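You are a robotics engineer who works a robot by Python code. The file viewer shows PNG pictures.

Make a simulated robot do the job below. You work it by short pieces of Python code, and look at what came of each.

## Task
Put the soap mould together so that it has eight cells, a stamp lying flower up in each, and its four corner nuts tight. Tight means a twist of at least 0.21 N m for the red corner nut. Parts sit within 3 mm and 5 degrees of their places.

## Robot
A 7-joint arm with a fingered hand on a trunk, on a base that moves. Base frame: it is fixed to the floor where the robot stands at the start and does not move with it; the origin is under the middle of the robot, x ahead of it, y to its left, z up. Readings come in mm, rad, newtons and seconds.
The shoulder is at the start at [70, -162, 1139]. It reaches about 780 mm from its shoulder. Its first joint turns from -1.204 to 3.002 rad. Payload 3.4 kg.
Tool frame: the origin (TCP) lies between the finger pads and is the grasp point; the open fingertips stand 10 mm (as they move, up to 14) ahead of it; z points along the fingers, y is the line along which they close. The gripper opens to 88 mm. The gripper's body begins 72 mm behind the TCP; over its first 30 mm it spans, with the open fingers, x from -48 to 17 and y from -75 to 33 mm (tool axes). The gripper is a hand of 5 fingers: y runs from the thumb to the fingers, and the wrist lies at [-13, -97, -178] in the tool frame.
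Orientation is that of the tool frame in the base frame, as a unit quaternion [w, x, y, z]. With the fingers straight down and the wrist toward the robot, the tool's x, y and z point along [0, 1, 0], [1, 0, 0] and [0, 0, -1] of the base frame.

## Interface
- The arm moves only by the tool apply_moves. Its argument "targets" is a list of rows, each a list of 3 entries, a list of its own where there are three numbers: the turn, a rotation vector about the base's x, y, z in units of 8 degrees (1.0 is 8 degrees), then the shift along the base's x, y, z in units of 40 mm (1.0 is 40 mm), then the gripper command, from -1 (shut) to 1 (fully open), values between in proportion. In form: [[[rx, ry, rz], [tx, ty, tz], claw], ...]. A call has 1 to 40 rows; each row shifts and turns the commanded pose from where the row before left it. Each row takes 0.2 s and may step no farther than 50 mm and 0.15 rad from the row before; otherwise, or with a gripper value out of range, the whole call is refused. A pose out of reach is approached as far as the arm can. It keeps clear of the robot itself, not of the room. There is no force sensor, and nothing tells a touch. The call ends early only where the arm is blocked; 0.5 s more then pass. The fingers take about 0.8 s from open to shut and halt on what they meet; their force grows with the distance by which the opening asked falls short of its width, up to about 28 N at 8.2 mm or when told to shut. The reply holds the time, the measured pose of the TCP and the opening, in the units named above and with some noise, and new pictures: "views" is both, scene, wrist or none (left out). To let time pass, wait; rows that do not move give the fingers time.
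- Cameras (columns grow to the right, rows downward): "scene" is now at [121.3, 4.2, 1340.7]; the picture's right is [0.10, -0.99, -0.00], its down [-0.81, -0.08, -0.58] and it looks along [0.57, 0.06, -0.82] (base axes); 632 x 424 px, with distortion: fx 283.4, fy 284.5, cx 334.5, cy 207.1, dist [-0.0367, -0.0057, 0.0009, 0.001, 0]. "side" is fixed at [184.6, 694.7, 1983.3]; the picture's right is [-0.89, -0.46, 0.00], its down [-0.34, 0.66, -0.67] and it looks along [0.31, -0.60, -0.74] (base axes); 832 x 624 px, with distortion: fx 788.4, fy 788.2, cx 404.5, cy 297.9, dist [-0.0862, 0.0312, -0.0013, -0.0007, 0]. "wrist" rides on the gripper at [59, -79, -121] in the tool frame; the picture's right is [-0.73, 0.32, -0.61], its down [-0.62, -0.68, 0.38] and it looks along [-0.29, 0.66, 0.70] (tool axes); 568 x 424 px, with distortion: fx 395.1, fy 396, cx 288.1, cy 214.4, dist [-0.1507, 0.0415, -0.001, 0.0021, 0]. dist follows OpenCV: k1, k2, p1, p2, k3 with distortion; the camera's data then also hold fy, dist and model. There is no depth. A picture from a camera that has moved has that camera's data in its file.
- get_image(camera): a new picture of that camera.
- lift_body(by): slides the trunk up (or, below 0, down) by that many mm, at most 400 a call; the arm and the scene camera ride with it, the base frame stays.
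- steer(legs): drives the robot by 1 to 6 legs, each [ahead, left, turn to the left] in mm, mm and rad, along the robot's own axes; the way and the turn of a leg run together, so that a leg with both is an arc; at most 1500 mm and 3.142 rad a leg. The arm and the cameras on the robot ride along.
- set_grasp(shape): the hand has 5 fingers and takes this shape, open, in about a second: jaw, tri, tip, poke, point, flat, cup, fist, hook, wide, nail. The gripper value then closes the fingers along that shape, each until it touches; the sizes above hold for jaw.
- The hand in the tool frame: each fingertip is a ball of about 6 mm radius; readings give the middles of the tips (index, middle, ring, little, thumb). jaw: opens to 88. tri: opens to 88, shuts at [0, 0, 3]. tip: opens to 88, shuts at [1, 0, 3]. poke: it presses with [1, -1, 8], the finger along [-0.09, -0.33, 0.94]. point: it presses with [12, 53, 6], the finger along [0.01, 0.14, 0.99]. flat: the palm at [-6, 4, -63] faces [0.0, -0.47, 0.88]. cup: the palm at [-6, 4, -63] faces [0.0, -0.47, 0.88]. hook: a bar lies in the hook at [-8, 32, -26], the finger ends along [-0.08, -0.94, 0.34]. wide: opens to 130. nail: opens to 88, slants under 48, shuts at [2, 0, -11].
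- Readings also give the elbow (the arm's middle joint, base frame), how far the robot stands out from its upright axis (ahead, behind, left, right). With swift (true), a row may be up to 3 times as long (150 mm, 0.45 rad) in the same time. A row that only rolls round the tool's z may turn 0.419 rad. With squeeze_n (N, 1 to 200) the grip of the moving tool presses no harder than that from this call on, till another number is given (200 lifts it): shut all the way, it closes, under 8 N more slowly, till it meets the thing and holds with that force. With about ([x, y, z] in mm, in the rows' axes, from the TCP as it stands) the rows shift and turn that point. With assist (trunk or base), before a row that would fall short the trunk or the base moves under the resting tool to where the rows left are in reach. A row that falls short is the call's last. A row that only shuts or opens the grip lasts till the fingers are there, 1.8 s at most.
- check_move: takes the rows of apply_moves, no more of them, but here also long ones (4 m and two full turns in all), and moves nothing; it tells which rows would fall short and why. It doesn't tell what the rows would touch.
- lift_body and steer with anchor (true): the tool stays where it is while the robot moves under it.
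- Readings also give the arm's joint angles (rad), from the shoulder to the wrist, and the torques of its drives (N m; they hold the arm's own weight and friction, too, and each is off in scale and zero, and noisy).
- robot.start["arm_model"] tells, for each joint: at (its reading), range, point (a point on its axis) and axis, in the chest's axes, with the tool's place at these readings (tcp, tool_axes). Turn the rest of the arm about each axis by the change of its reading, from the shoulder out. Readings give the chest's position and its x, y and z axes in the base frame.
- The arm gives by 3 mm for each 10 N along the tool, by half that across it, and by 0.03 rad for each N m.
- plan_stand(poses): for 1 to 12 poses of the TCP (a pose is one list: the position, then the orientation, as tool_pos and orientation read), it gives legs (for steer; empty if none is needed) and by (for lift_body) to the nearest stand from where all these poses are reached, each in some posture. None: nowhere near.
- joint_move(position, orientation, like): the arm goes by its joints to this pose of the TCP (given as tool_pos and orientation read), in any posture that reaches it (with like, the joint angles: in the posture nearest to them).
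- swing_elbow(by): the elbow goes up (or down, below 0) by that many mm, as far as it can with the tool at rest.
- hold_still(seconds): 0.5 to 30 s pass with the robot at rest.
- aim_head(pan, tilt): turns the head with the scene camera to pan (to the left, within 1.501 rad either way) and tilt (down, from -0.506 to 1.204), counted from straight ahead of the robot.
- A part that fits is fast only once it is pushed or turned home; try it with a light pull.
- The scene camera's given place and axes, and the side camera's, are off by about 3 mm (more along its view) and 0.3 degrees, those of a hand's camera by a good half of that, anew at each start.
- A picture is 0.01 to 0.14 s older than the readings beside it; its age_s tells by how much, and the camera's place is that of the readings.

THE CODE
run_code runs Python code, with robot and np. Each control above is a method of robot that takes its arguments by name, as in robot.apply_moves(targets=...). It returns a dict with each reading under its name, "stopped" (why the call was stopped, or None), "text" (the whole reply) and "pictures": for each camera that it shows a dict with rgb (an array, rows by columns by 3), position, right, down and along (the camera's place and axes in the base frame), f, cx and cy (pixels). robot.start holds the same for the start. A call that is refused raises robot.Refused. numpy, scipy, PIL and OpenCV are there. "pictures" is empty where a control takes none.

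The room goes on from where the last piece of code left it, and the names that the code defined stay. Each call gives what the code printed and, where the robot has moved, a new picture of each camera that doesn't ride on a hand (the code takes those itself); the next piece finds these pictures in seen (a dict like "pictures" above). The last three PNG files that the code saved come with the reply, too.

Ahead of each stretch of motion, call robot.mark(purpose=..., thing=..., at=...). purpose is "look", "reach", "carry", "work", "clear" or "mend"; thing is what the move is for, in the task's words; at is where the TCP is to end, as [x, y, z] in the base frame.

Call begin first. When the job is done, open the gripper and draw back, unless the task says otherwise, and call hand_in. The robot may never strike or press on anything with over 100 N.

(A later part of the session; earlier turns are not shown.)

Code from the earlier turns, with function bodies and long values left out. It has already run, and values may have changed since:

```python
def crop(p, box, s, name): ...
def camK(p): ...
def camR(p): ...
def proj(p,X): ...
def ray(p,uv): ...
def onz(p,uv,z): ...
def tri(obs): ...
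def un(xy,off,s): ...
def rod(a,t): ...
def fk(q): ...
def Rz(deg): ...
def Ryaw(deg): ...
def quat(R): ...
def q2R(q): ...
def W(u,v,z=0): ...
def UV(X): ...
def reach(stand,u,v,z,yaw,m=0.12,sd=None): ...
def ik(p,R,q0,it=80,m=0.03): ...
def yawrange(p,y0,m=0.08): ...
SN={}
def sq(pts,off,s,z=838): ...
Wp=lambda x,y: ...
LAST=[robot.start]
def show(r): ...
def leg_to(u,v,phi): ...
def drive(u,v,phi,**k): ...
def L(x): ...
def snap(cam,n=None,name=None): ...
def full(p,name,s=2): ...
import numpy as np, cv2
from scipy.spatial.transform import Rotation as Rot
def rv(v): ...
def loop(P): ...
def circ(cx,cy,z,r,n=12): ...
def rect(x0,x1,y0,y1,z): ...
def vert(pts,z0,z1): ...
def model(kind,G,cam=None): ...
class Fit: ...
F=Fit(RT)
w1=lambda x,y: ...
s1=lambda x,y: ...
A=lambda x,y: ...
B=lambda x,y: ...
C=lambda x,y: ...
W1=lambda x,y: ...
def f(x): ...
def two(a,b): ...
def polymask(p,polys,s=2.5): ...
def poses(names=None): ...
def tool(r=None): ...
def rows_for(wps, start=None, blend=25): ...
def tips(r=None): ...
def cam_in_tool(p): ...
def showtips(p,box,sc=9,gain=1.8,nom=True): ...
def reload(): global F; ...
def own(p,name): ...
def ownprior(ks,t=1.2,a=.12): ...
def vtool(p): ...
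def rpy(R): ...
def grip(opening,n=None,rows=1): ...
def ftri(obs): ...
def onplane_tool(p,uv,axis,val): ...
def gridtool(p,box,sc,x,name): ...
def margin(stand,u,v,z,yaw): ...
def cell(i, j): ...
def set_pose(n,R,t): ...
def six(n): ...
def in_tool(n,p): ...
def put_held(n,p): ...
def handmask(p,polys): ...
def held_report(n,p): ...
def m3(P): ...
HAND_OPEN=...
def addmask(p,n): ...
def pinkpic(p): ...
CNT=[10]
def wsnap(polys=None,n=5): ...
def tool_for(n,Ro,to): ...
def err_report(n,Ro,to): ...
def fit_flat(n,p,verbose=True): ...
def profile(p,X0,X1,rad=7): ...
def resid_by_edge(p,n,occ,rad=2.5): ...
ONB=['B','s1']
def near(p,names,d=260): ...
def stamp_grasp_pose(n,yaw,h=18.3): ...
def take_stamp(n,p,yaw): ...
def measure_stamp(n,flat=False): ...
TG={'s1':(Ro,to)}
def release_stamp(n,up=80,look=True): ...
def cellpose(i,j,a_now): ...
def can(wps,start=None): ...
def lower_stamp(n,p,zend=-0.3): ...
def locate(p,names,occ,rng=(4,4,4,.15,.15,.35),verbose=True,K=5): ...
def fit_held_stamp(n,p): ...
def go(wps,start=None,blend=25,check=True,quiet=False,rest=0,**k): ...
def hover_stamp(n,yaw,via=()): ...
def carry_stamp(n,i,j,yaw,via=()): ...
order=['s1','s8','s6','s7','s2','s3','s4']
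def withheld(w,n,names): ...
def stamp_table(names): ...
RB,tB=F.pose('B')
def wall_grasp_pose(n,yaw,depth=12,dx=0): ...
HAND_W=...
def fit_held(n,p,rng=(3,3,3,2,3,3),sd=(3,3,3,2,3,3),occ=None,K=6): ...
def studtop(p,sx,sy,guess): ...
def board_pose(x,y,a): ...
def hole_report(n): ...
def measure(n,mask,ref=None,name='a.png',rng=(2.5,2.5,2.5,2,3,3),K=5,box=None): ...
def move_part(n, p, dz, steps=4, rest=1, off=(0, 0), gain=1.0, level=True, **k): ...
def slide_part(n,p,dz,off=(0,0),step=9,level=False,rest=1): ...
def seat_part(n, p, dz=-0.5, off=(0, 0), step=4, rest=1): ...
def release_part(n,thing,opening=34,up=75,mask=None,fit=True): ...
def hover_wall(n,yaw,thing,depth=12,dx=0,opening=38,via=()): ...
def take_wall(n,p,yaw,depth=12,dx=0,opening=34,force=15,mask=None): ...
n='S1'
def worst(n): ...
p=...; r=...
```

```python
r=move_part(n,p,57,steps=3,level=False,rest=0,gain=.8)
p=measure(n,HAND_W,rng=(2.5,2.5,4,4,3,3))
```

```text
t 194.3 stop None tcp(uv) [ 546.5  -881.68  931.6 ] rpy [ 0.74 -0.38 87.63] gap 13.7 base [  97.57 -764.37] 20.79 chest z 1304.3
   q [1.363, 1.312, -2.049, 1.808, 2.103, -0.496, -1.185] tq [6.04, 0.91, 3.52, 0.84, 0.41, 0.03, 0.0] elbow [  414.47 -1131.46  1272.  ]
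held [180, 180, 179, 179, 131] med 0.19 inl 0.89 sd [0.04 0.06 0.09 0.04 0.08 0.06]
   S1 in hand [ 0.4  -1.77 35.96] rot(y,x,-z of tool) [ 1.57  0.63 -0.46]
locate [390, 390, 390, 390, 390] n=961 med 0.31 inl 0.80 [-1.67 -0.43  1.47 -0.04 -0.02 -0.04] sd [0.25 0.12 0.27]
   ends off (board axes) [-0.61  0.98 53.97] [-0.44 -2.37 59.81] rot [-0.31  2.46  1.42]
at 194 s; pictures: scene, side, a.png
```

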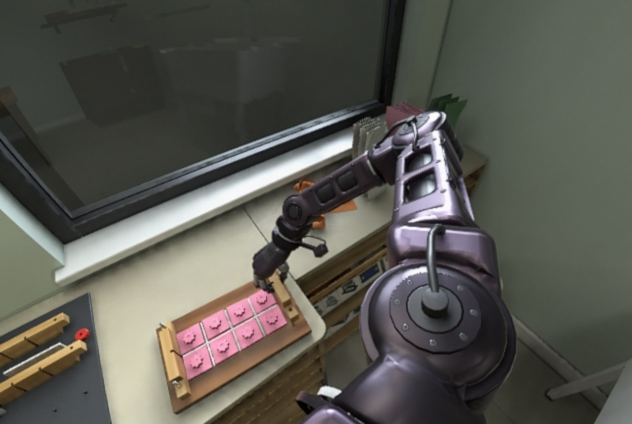

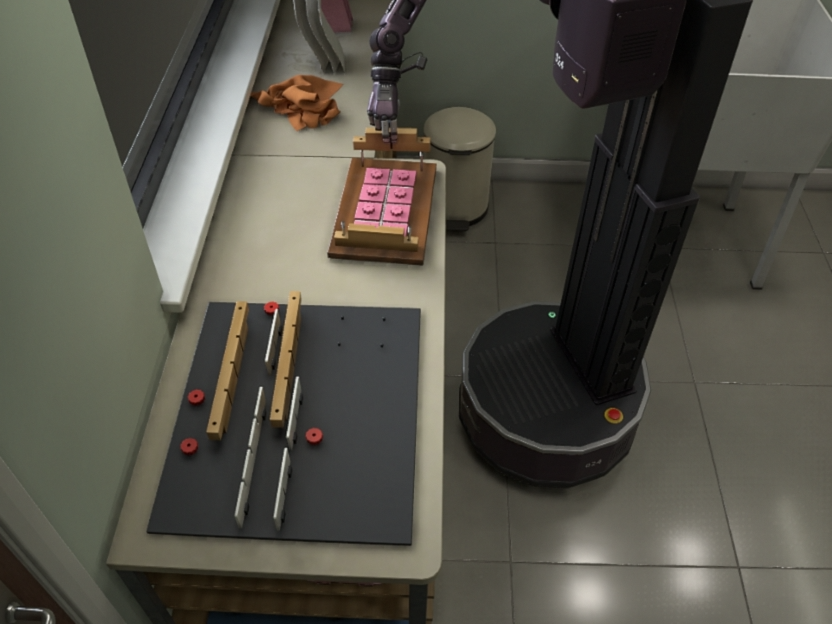

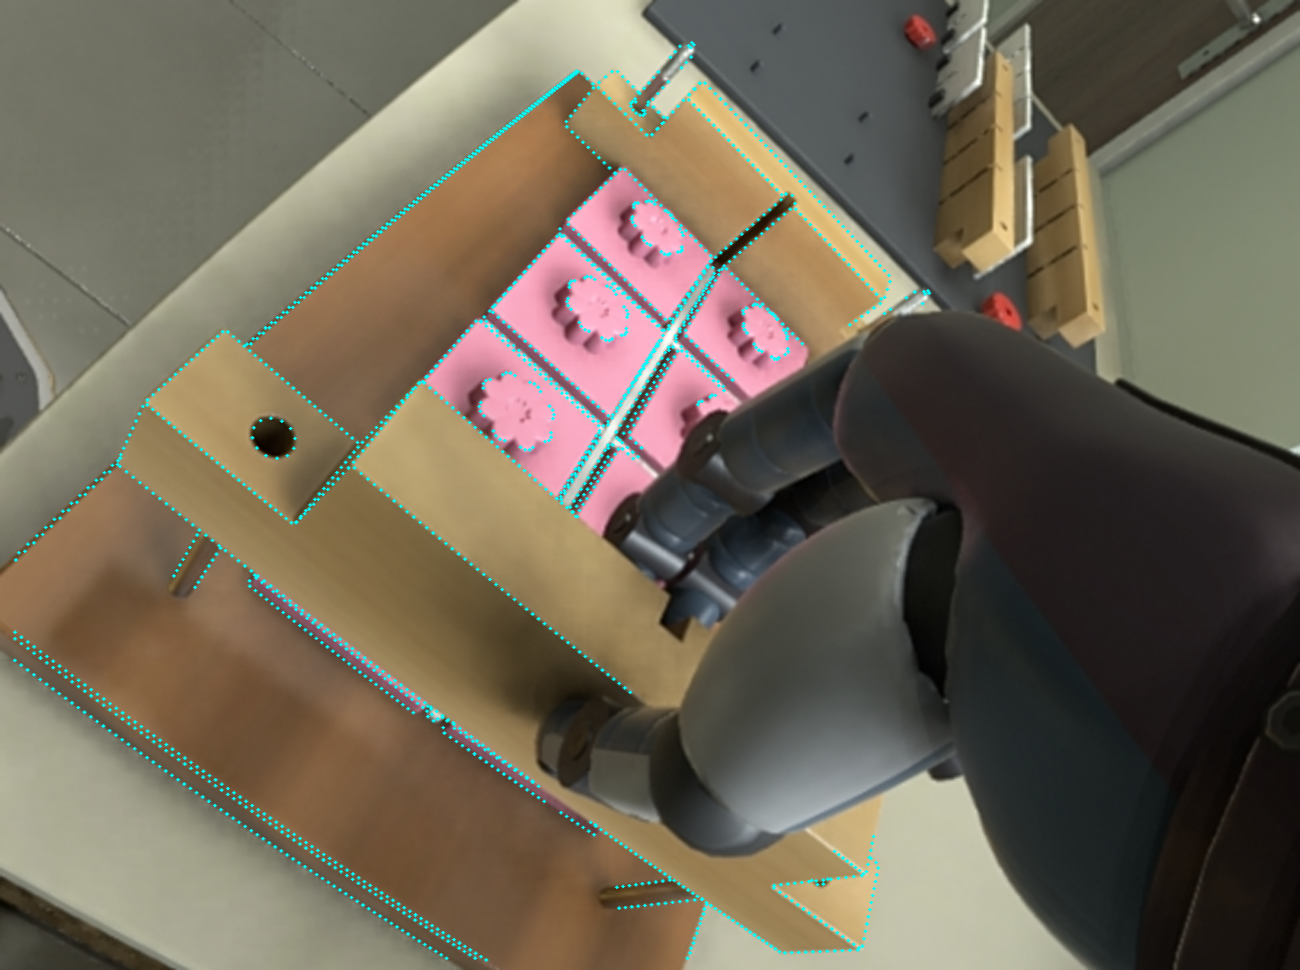

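```python
t,R=vtool(p)
r=go([(t+RB@[0.3,0.9,-0.3],Rz(-1.5)@R,None,2),(t+RB@[0.3,0.9,-3],Rz(-1.5)@R,None,2)],start=(t,R),blend=1)
p=measure(n,HAND_W,rng=(2.5,2.5,4,4,3,4))
```

```text
t 195.2 stop None tcp(uv) [ 548.06 -881.64  930.6 ] rpy [ 0.84 -0.51 85.99] gap 13.9 base [  97.53 -764.46] 20.79 chest z 1304.4
   q [1.365, 1.311, -2.056, 1.815, 2.082, -0.471, -1.145] tq [5.15, 0.41, 2.73, 1.41, 0.32, 0.06, 0.09] elbow [  417.55 -1129.37  1271.7 ]
held [191, 191, 190, 190, 190] med 0.19 inl 0.90 sd [0.04 0.06 0.08 0.04 0.07 0.05]
   S1 in hand [ 0.48 -2.72 35.62] rot(y,x,-z of tool) [2.55 1.81 0.94]
locate [404, 402, 402, 402, 402] n=973 med 0.28 inl 0.76 [-0.37 -0.83 -0.07 -0.07  0.06  0.01] sd [0.25 0.12 0.26]
   ends off (board axes) [-0.8   0.57 51.86] [-0.52 -2.36 60.15] rot [-1.47  3.48  1.28]
at 195 s; pictures: scene, side, a.png
```

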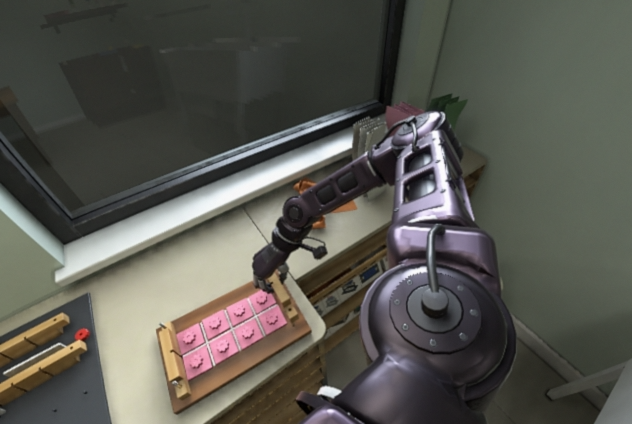

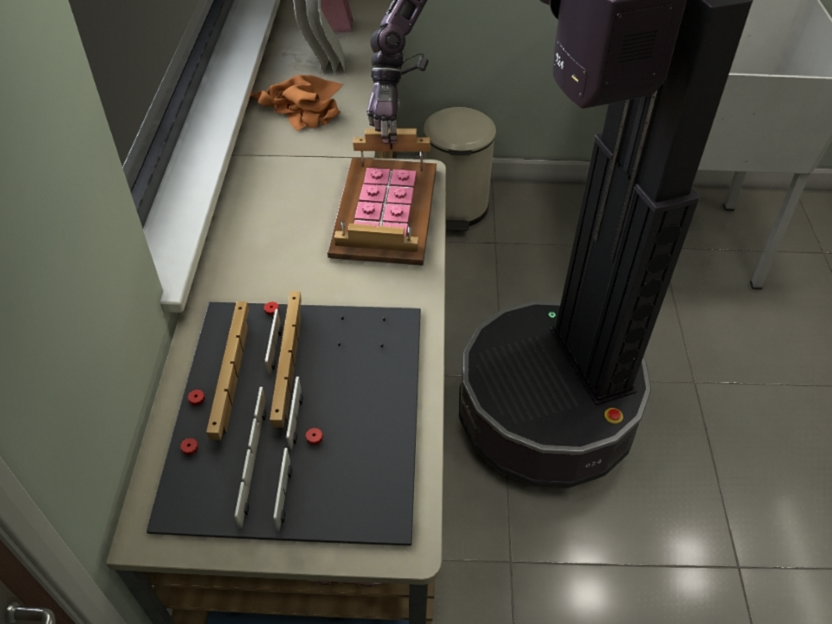

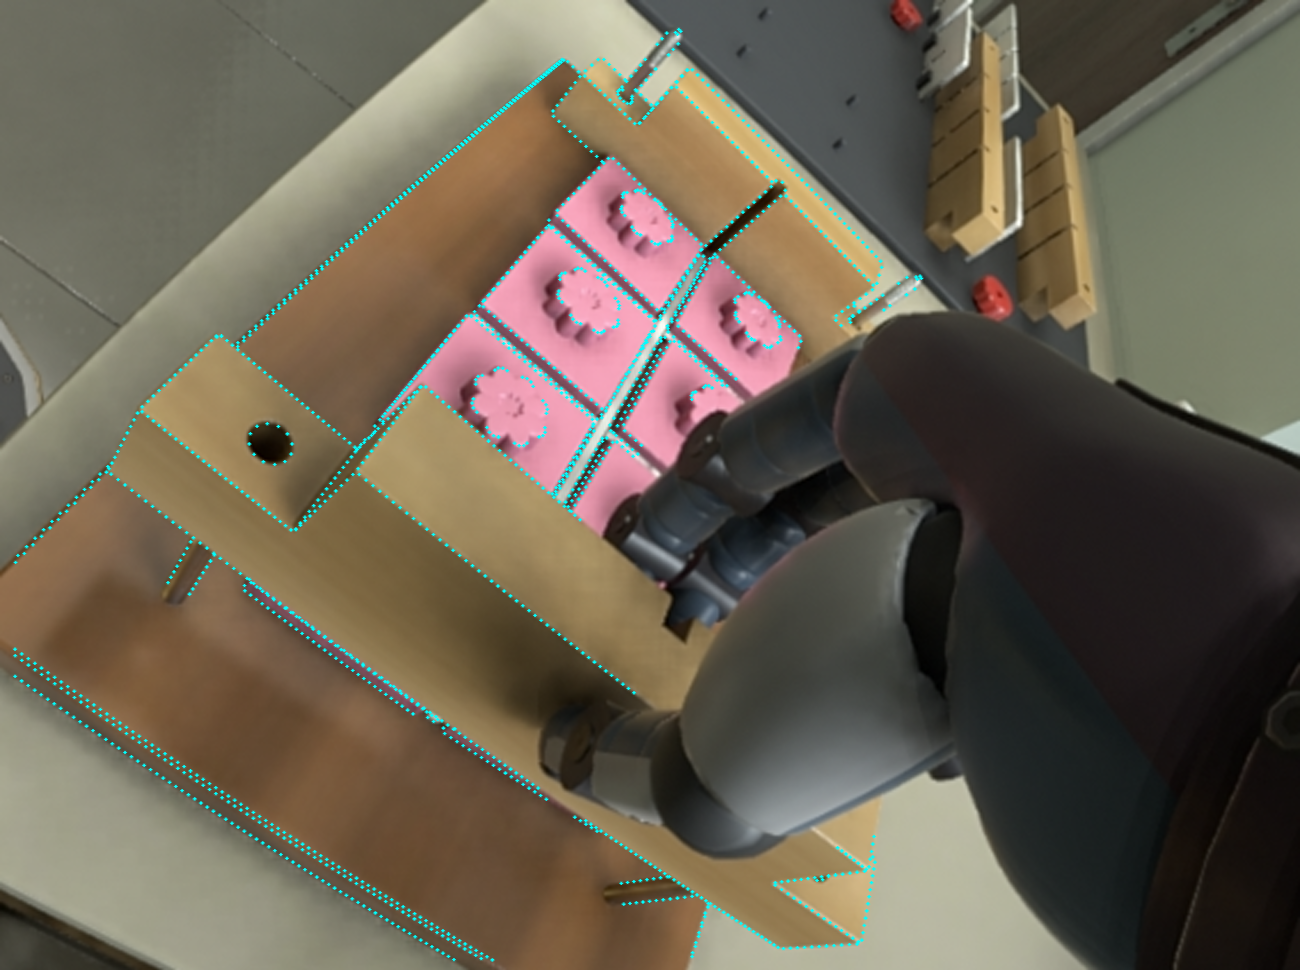

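```python
p=measure('S1',HAND_W)
ps=snap('scene'); full(ps,'a.png',2)
```

```text
held [192, 192, 192, 192, 191] med 0.19 inl 0.90 sd [0.04 0.06 0.09 0.04 0.07 0.05]
   S1 in hand [ 0.49 -2.73 35.62] rot(y,x,-z of tool) [2.56 1.81 0.94]
locate [403, 402, 402, 402, 402] n=975 med 0.29 inl 0.79 [-0.35 -0.78 -0.24 -0.05  0.06  0.01] sd [0.25 0.12 0.26]
   ends off (board axes) [-0.78  0.69 51.72] [-0.49 -2.27 60.02] rot [-1.46  3.48  1.29]
at 195 s; pictures: a.png
```

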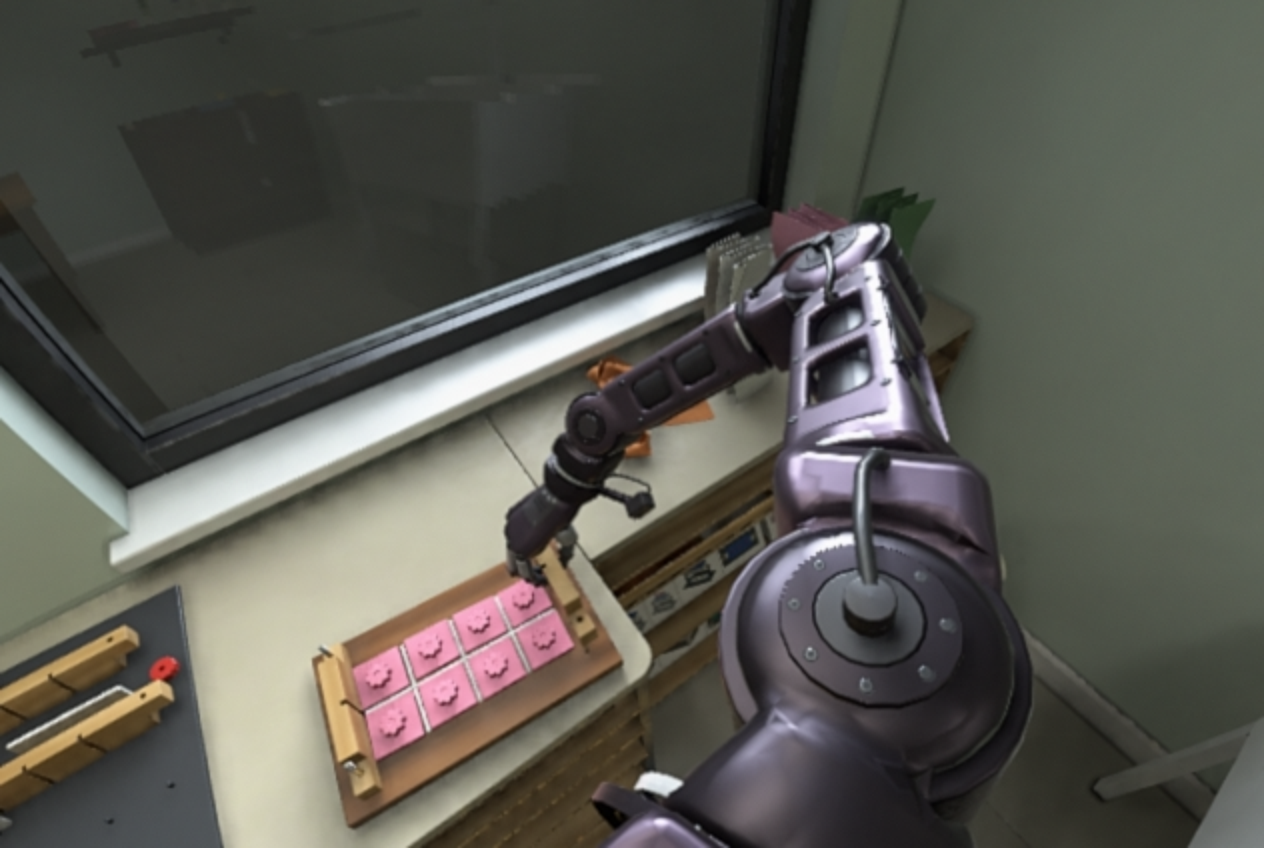

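```python
F.draw(p,ONB+[n],'a.png',occ=ONB+[n],gain=1.15); full(p,'b.png',2.2)
print(HAND_W, HAND_OPEN)
show(LAST[0]);
```

```text
[[(555, 610), (590, 515), (680, 420), (865, 322), (950, 305), (1300, 440), (1300, 970), (1060, 970), (960, 790), (770, 865), (690, 860), (650, 835), (555, 800), (528, 745), (555, 695), (675, 700), (680, 690), (630, 660), (620, 630), (585, 640)]] [[(600, 590), (620, 520), (700, 410), (865, 322), (950, 305), (1300, 440), (1300, 970), (1060, 970), (960, 790), (770, 870), (690, 890), (620, 885), (510, 825), (512, 780), (560, 750), (665, 745), (690, 660), (655, 620), (645, 575)]]
t 195.2 stop None tcp(uv) [ 548.06 -881.64  930.6 ] rpy [ 0.84 -0.51 85.99] gap 13.9 base [  97.53 -764.46] 20.79 chest z 1304.4
   q [1.365, 1.311, -2.056, 1.815, 2.082, -0.471, -1.145] tq [5.15, 0.41, 2.73, 1.41, 0.32, 0.06, 0.09] elbow [  417.55 -1129.37  1271.7 ]
at 195 s; pictures: a.png, b.png
```

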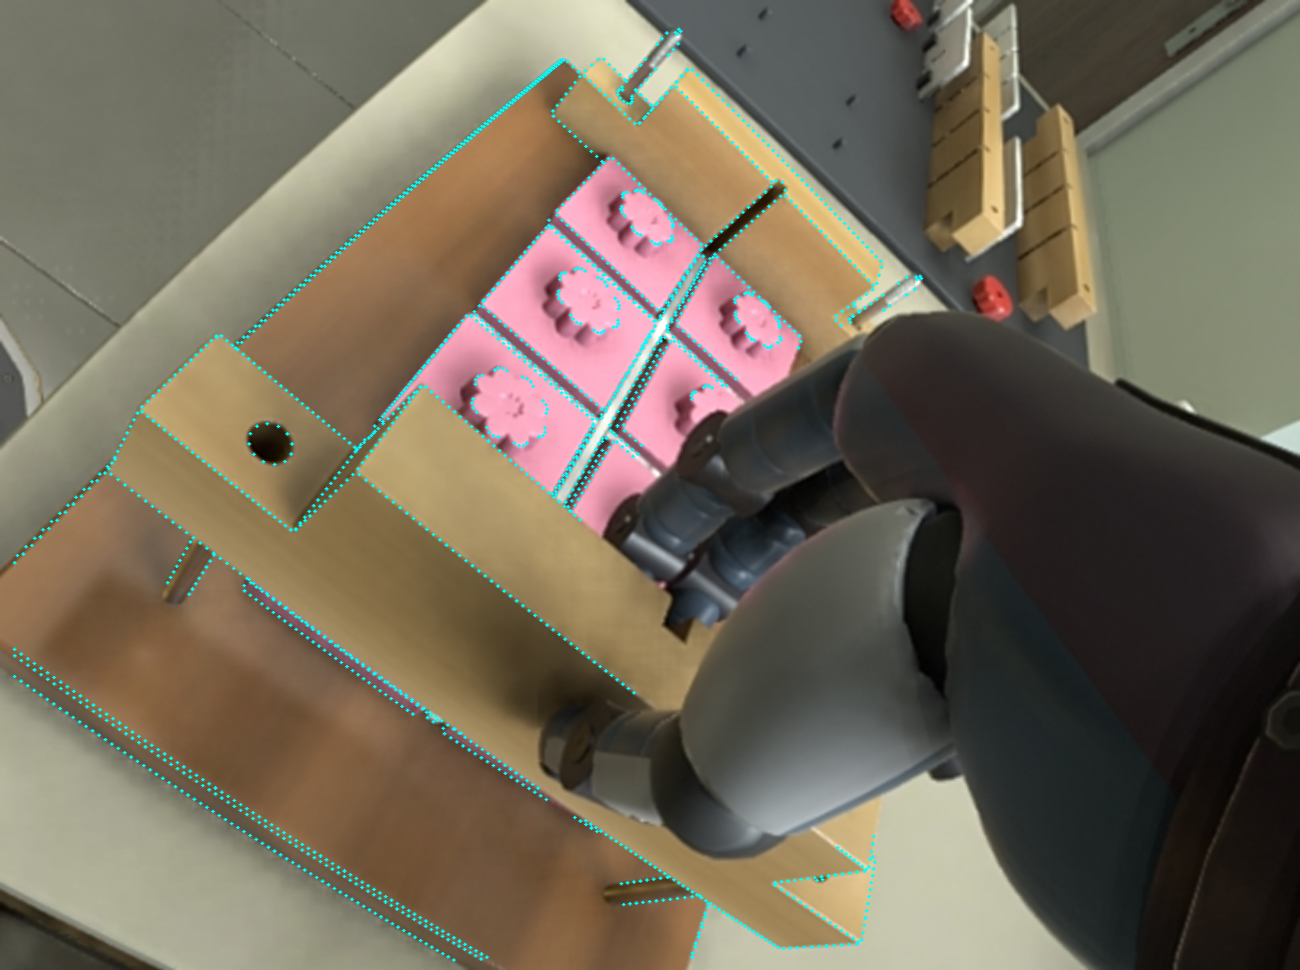

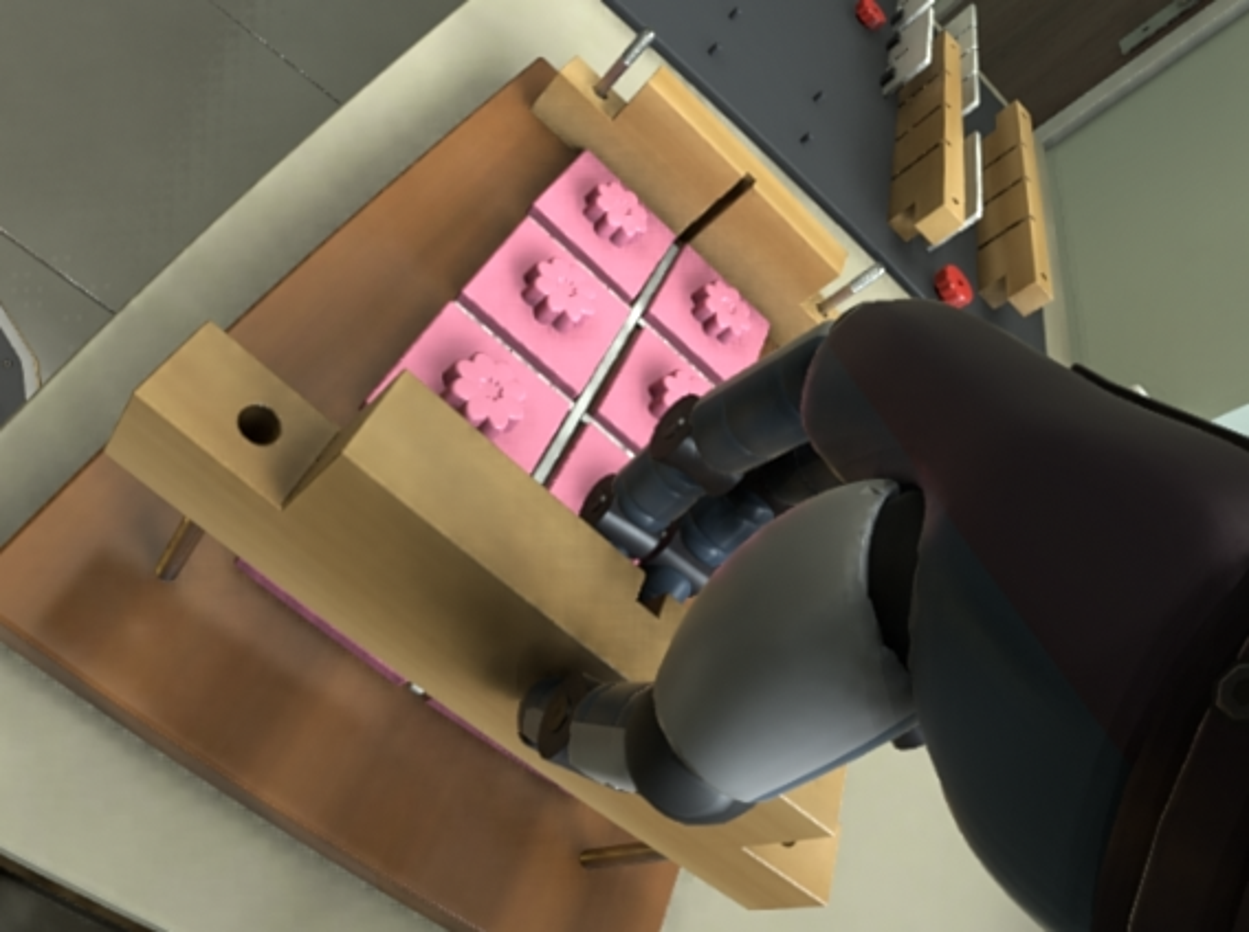

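```python
t0,R0=tool(); d=RB@np.array([0.3,1.3,3.0])
robot.mark(purpose='mend',thing='short wall',at=L(W(*(t0+d))))
go([(t0+d*[.3,.3,1],R0,None,4),(t0+d,R0,None,4)],blend=1,rest=2)
p=measure('S1',HAND_W)
```

```text
t 196.0 stop None tcp(uv) [ 547.33 -880.86  930.9 ] rpy [ 0.84 -0.51 85.99] gap 13.9 base [  97.53 -764.46] 20.79 chest z 1304.3
   q [1.368, 1.311, -2.058, 1.819, 2.077, -0.473, -1.136] tq [6.62, 1.42, 4.03, 1.24, 0.47, 0.25, -0.03] elbow [  417.55 -1129.37  1271.7 ]
held [185, 185, 185, 184, 181] med 0.16 inl 0.94 sd [0.04 0.06 0.08 0.04 0.07 0.07]
   S1 in hand [-0.35 -2.45 36.05] rot(y,x,-z of tool) [ 0.35  1.39 -0.37]
locate [424, 424, 424, 424, 424] n=1010 med 0.29 inl 0.76 [-1.14 -0.38  0.33 -0.04 -0.01 -0.02] sd [0.24 0.12 0.25]
   ends off (board axes) [-0.39  0.58 54.72] [-0.35  0.61 57.98] rot [-1.08  1.37 -0.  ]
at 196 s; pictures: scene, side, a.png
```

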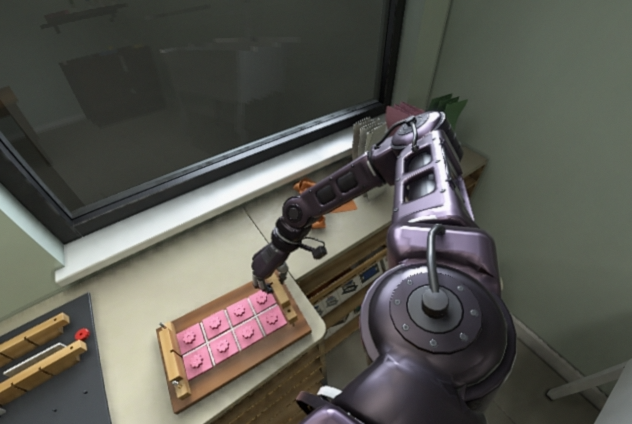

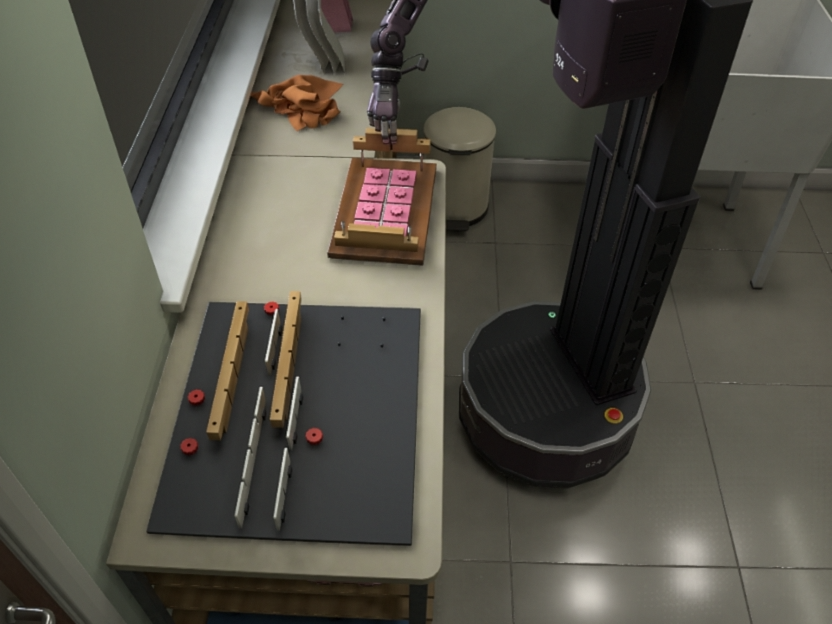

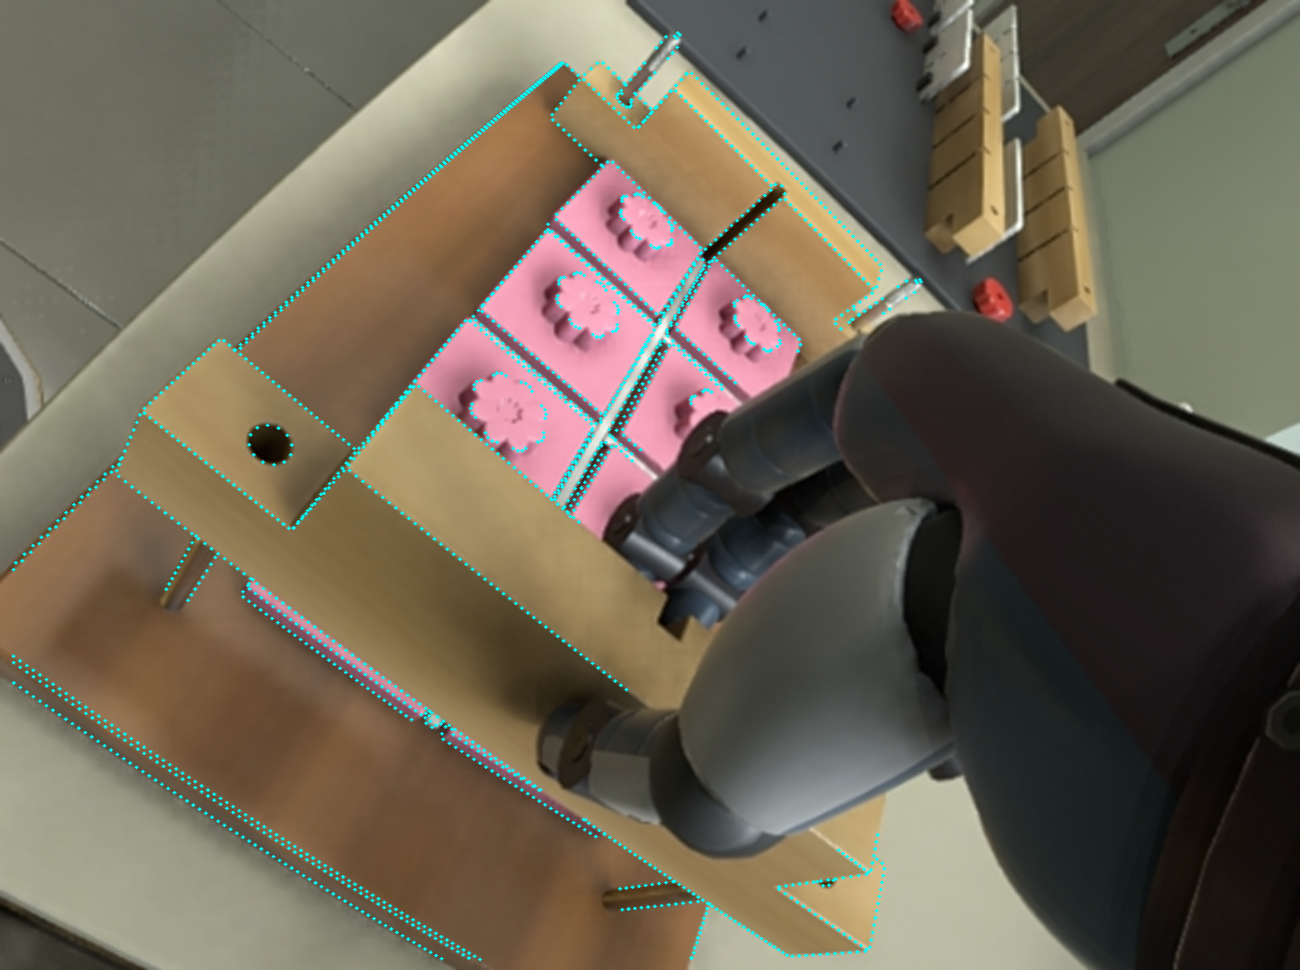

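```python
t1,R1=tool_for(n,*TG[n]); robot.mark(purpose='carry',thing='short wall',at=L(W(*t1)))
slide_part(n,p,10,off=(0,-0.3),level=True,rest=2)
p=measure('S1',HAND_W)
```

```text
t 197.9 stop None tcp(uv) [ 547.88 -881.33  885.1 ] rpy [-0.34 -1.22 86.  ] gap 13.9 base [  97.53 -764.46] 20.79 chest z 1304.3
   q [1.166, 1.239, -1.976, 1.703, 2.224, -0.377, -1.353] tq [7.32, 2.24, 3.37, 1.57, 0.22, 0.19, 0.06] elbow [  426.62 -1114.74  1245.2 ]
held [182, 181, 181, 180, 179] med 0.14 inl 0.94 sd [0.03 0.05 0.09 0.04 0.07 0.07]
   S1 in hand [-0.55 -2.46 35.86] rot(y,x,-z of tool) [ 0.08  1.22 -0.18]
locate [472, 472, 472, 472, 471] n=1110 med 0.33 inl 0.83 [-1.42  0.4  -1.25  0.1  -0.04  0.07] sd [0.13 0.06 0.14]
   ends off (board axes) [0.85 1.24 9.48] [0.85 0.99 9.19] rot [-0.09 -0.12  0.1 ]
at 198 s; pictures: scene, side, a.png
```

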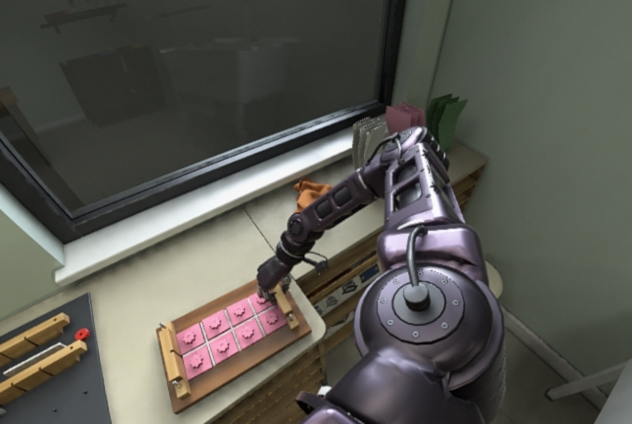

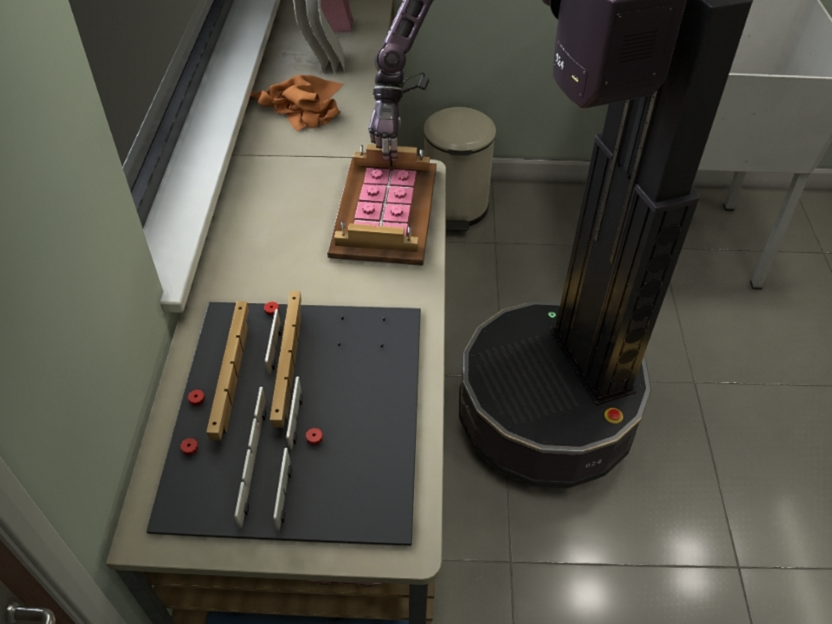

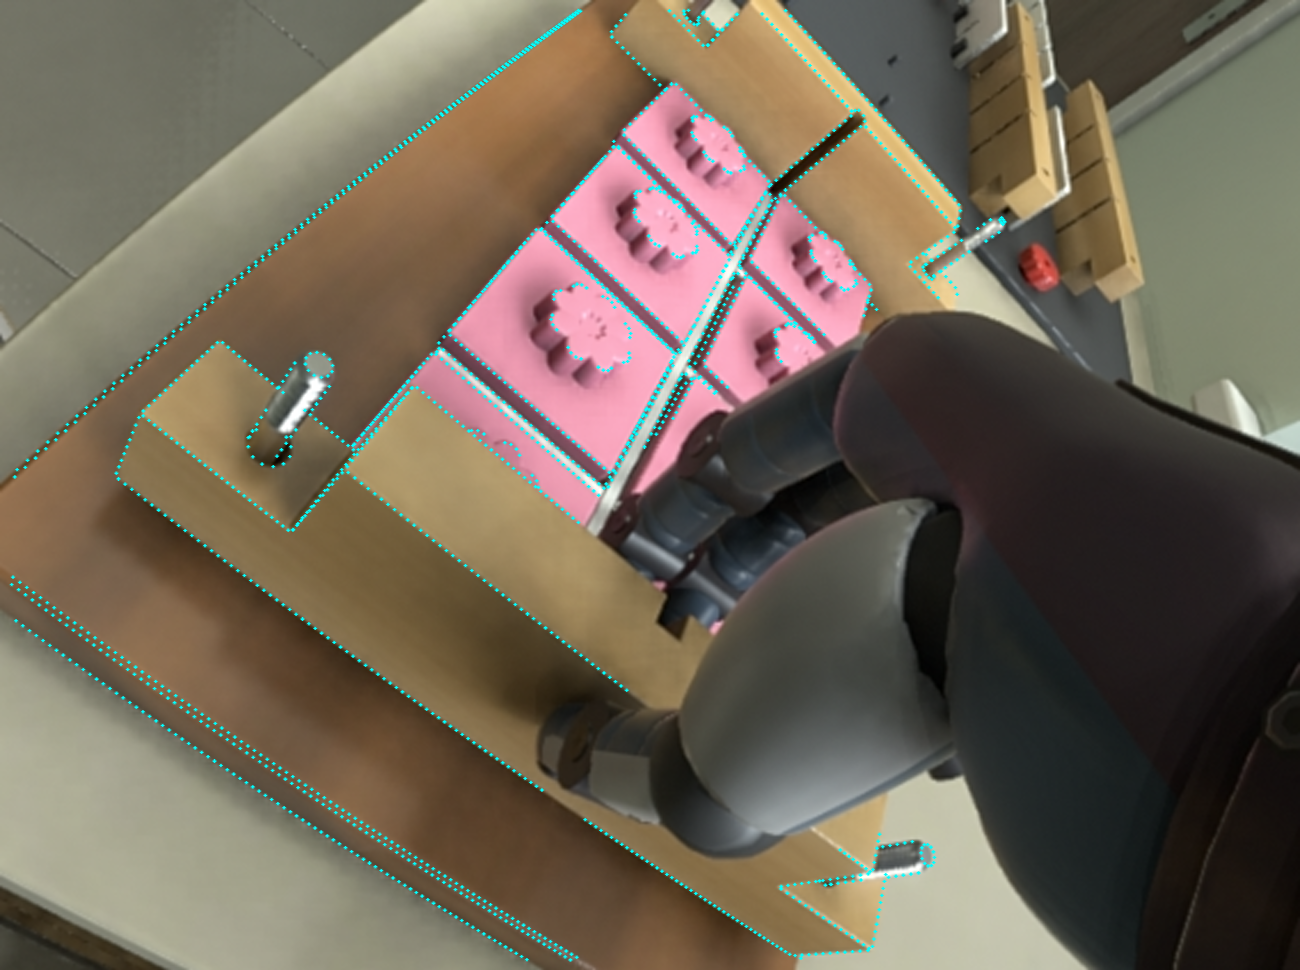

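```python
def seat_part(n,p,dz=-0.5,off=(0,0),step=4,rest=1,f=.15):
    Ro,to=TG[n]; RB=F.pose('B')[0]; t0,R0=vtool(p); Rn,tn=F.pose(n)
    g=t0+R0@[0,0,2.5]; gl=(g-tn)@Rn; d=to+Ro@gl+RB@[off[0],off[1],dz]-g
    R1=Rz(np.degrees(Rot.from_matrix(Ro@Rn.T).as_rotvec()[2]))@R0; print('   seat step',d@RB)
    return go([(t0+d*[1,1,f],R1,None,2),(t0+d,R1,None,step)],start=(t0,R0),blend=1,rest=rest)
seat_part(n,p,dz=-0.8,off=(0,-0.7),rest=2)
p=measure('S1',HAND_W)
```

```text
seat step [ -0.78  -1.86 -10.13]
t 199.4 stop None tcp(uv) [ 545.97 -882.1   873.2 ] rpy [-0.32 -1.11 85.99] gap 13.9 base [  97.57 -764.37] 20.79 chest z 1304.3
   q [1.117, 1.227, -1.944, 1.676, 2.258, -0.374, -1.403] tq [6.9, 3.06, 3.01, 0.78, 0.06, 0.06, 0.01] elbow [  423.59 -1116.96  1241.3 ]
held [184, 184, 184, 184, 184] med 0.15 inl 0.95 sd [0.03 0.06 0.08 0.04 0.08 0.06]
   S1 in hand [-0.19 -2.05 35.93] rot(y,x,-z of tool) [ 0.45  0.85 -0.26]
locate [482, 482, 481, 481, 339] n=1114 med 0.32 inl 0.77 [-1.36 -1.3  -1.09  0.01 -0.02 -0.07] sd [0.12 0.06 0.13]
   ends off (board axes) [-0.52 -0.31 -0.69] [-0.52 -0.27 -0.16] rot [ 0.31  0.22 -0.02]
at 199 s; pictures: scene, side, a.png
```

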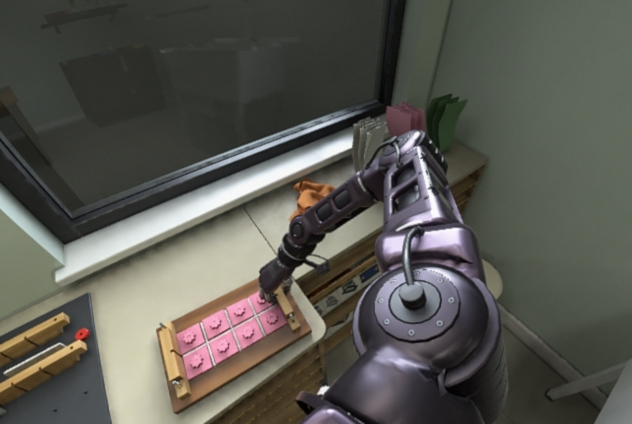

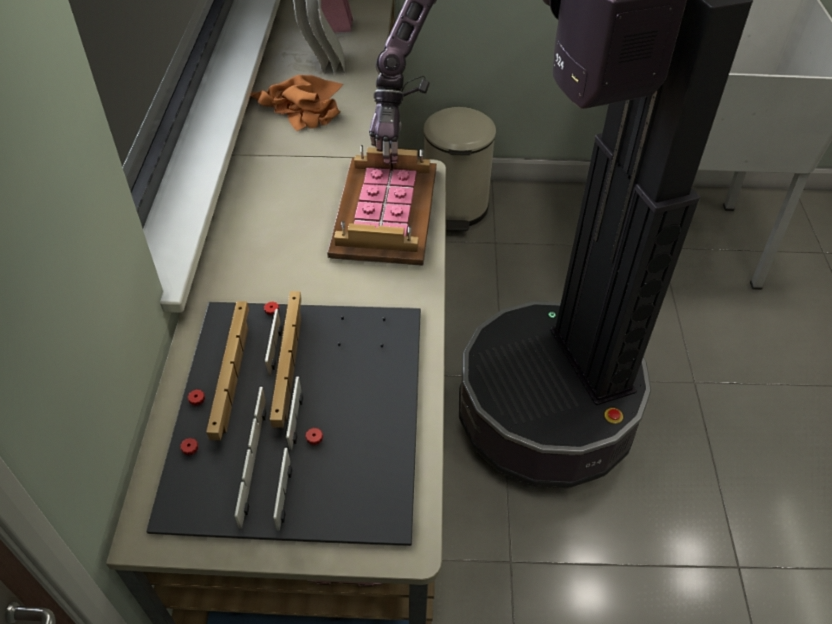

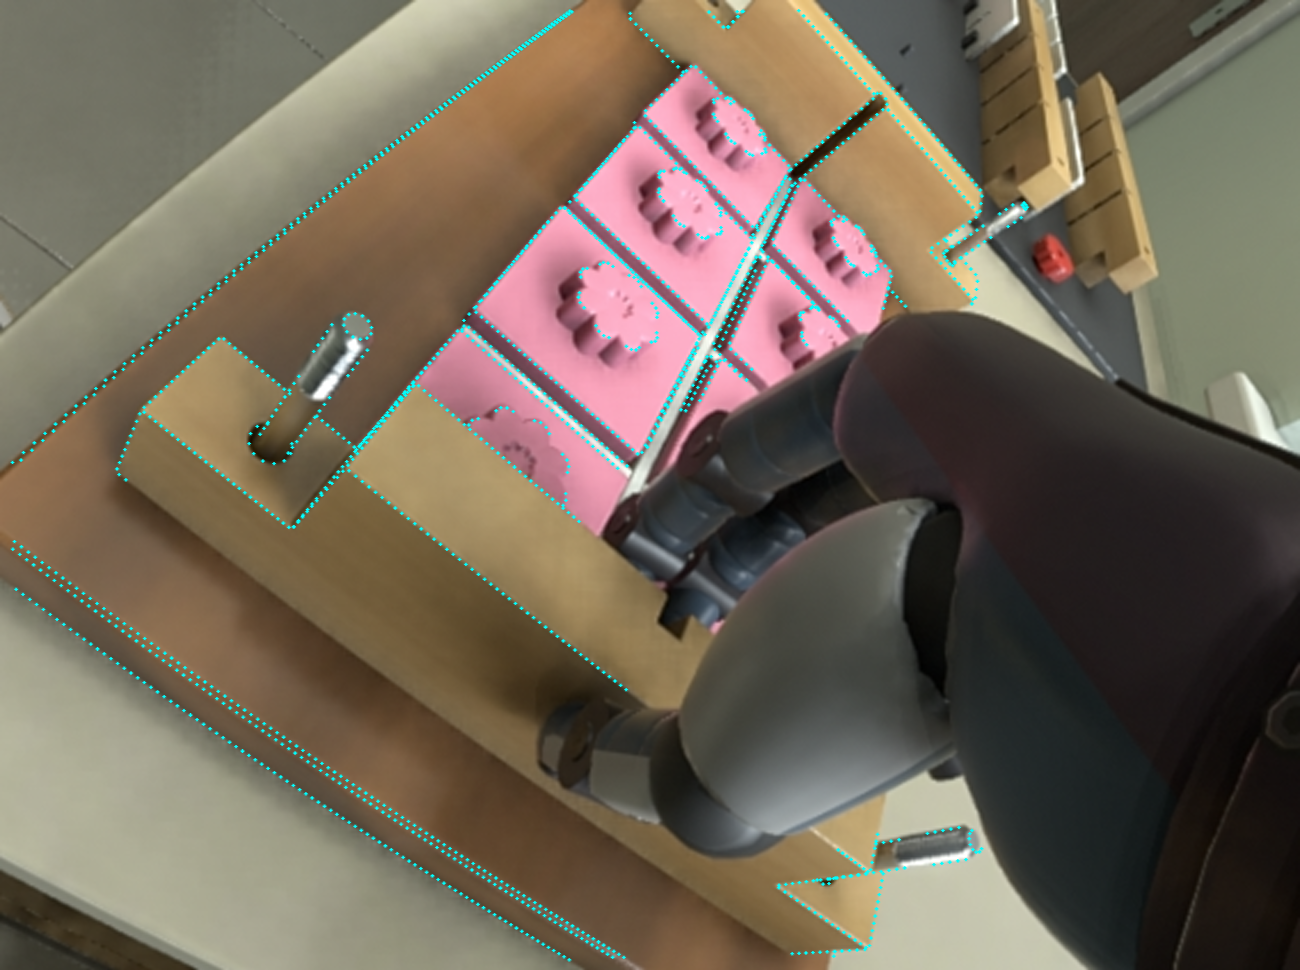

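```python
p=release_part('S1','short wall')
stamp_table(order+['s5'])
show(LAST[0]);
```

```text
locate [572, 572, 572, 572, 491] n=1203 med 0.24 inl 0.81 [-2.46 -0.06  1.04 -0.02  0.05 -0.04] sd [0.2  0.1  0.24]
   ends off (board axes) [-0.53 -1.12  0.15] [-0.53 -1.02  0.54] rot [-0.03  0.16 -0.04]
s1 [ 29.84 -89.51] rot 1.6 x 2.5 57.2 y -116.9 -62.1
s8 [ 30.67 -30.65] rot -1.2 x 3.5 57.8 y -57.8 -3.5
s6 [-30.18 -90.59] rot -0.4 x -57.0 -3.4 y -117.4 -63.8
s7 [-30.48 -29.67] rot 0.3 x -57.2 -3.7 y -56.4 -2.9
s2 [29.6  90.83] rot 0.4 x 2.8 56.4 y 64.0 117.6
s3 [-30.24  90.01] rot -1.7 x -57.6 -2.8 y 62.6 117.4
s4 [31.45 29.3 ] rot 0.3 x 4.7 58.2 y 2.6 56.0
s5 [-29.7   29.95] rot 0.2 x -56.4 -3.0 y 3.3 56.6
t 202.4 stop None tcp(uv) [ 546.65 -882.53  949.  ] rpy [-0.7  -1.27 86.11] gap 37.1 base [  97.57 -764.37] 20.79 chest z 1306.0
   q [1.414, 1.367, -2.056, 1.876, 2.033, -0.489, -1.103] tq [5.95, 1.09, 3.91, 1.14, 0.42, 0.14, -0.01] elbow [  404.36 -1140.09  1277.5 ]
at 202 s; pictures: scene, side, b.png
```

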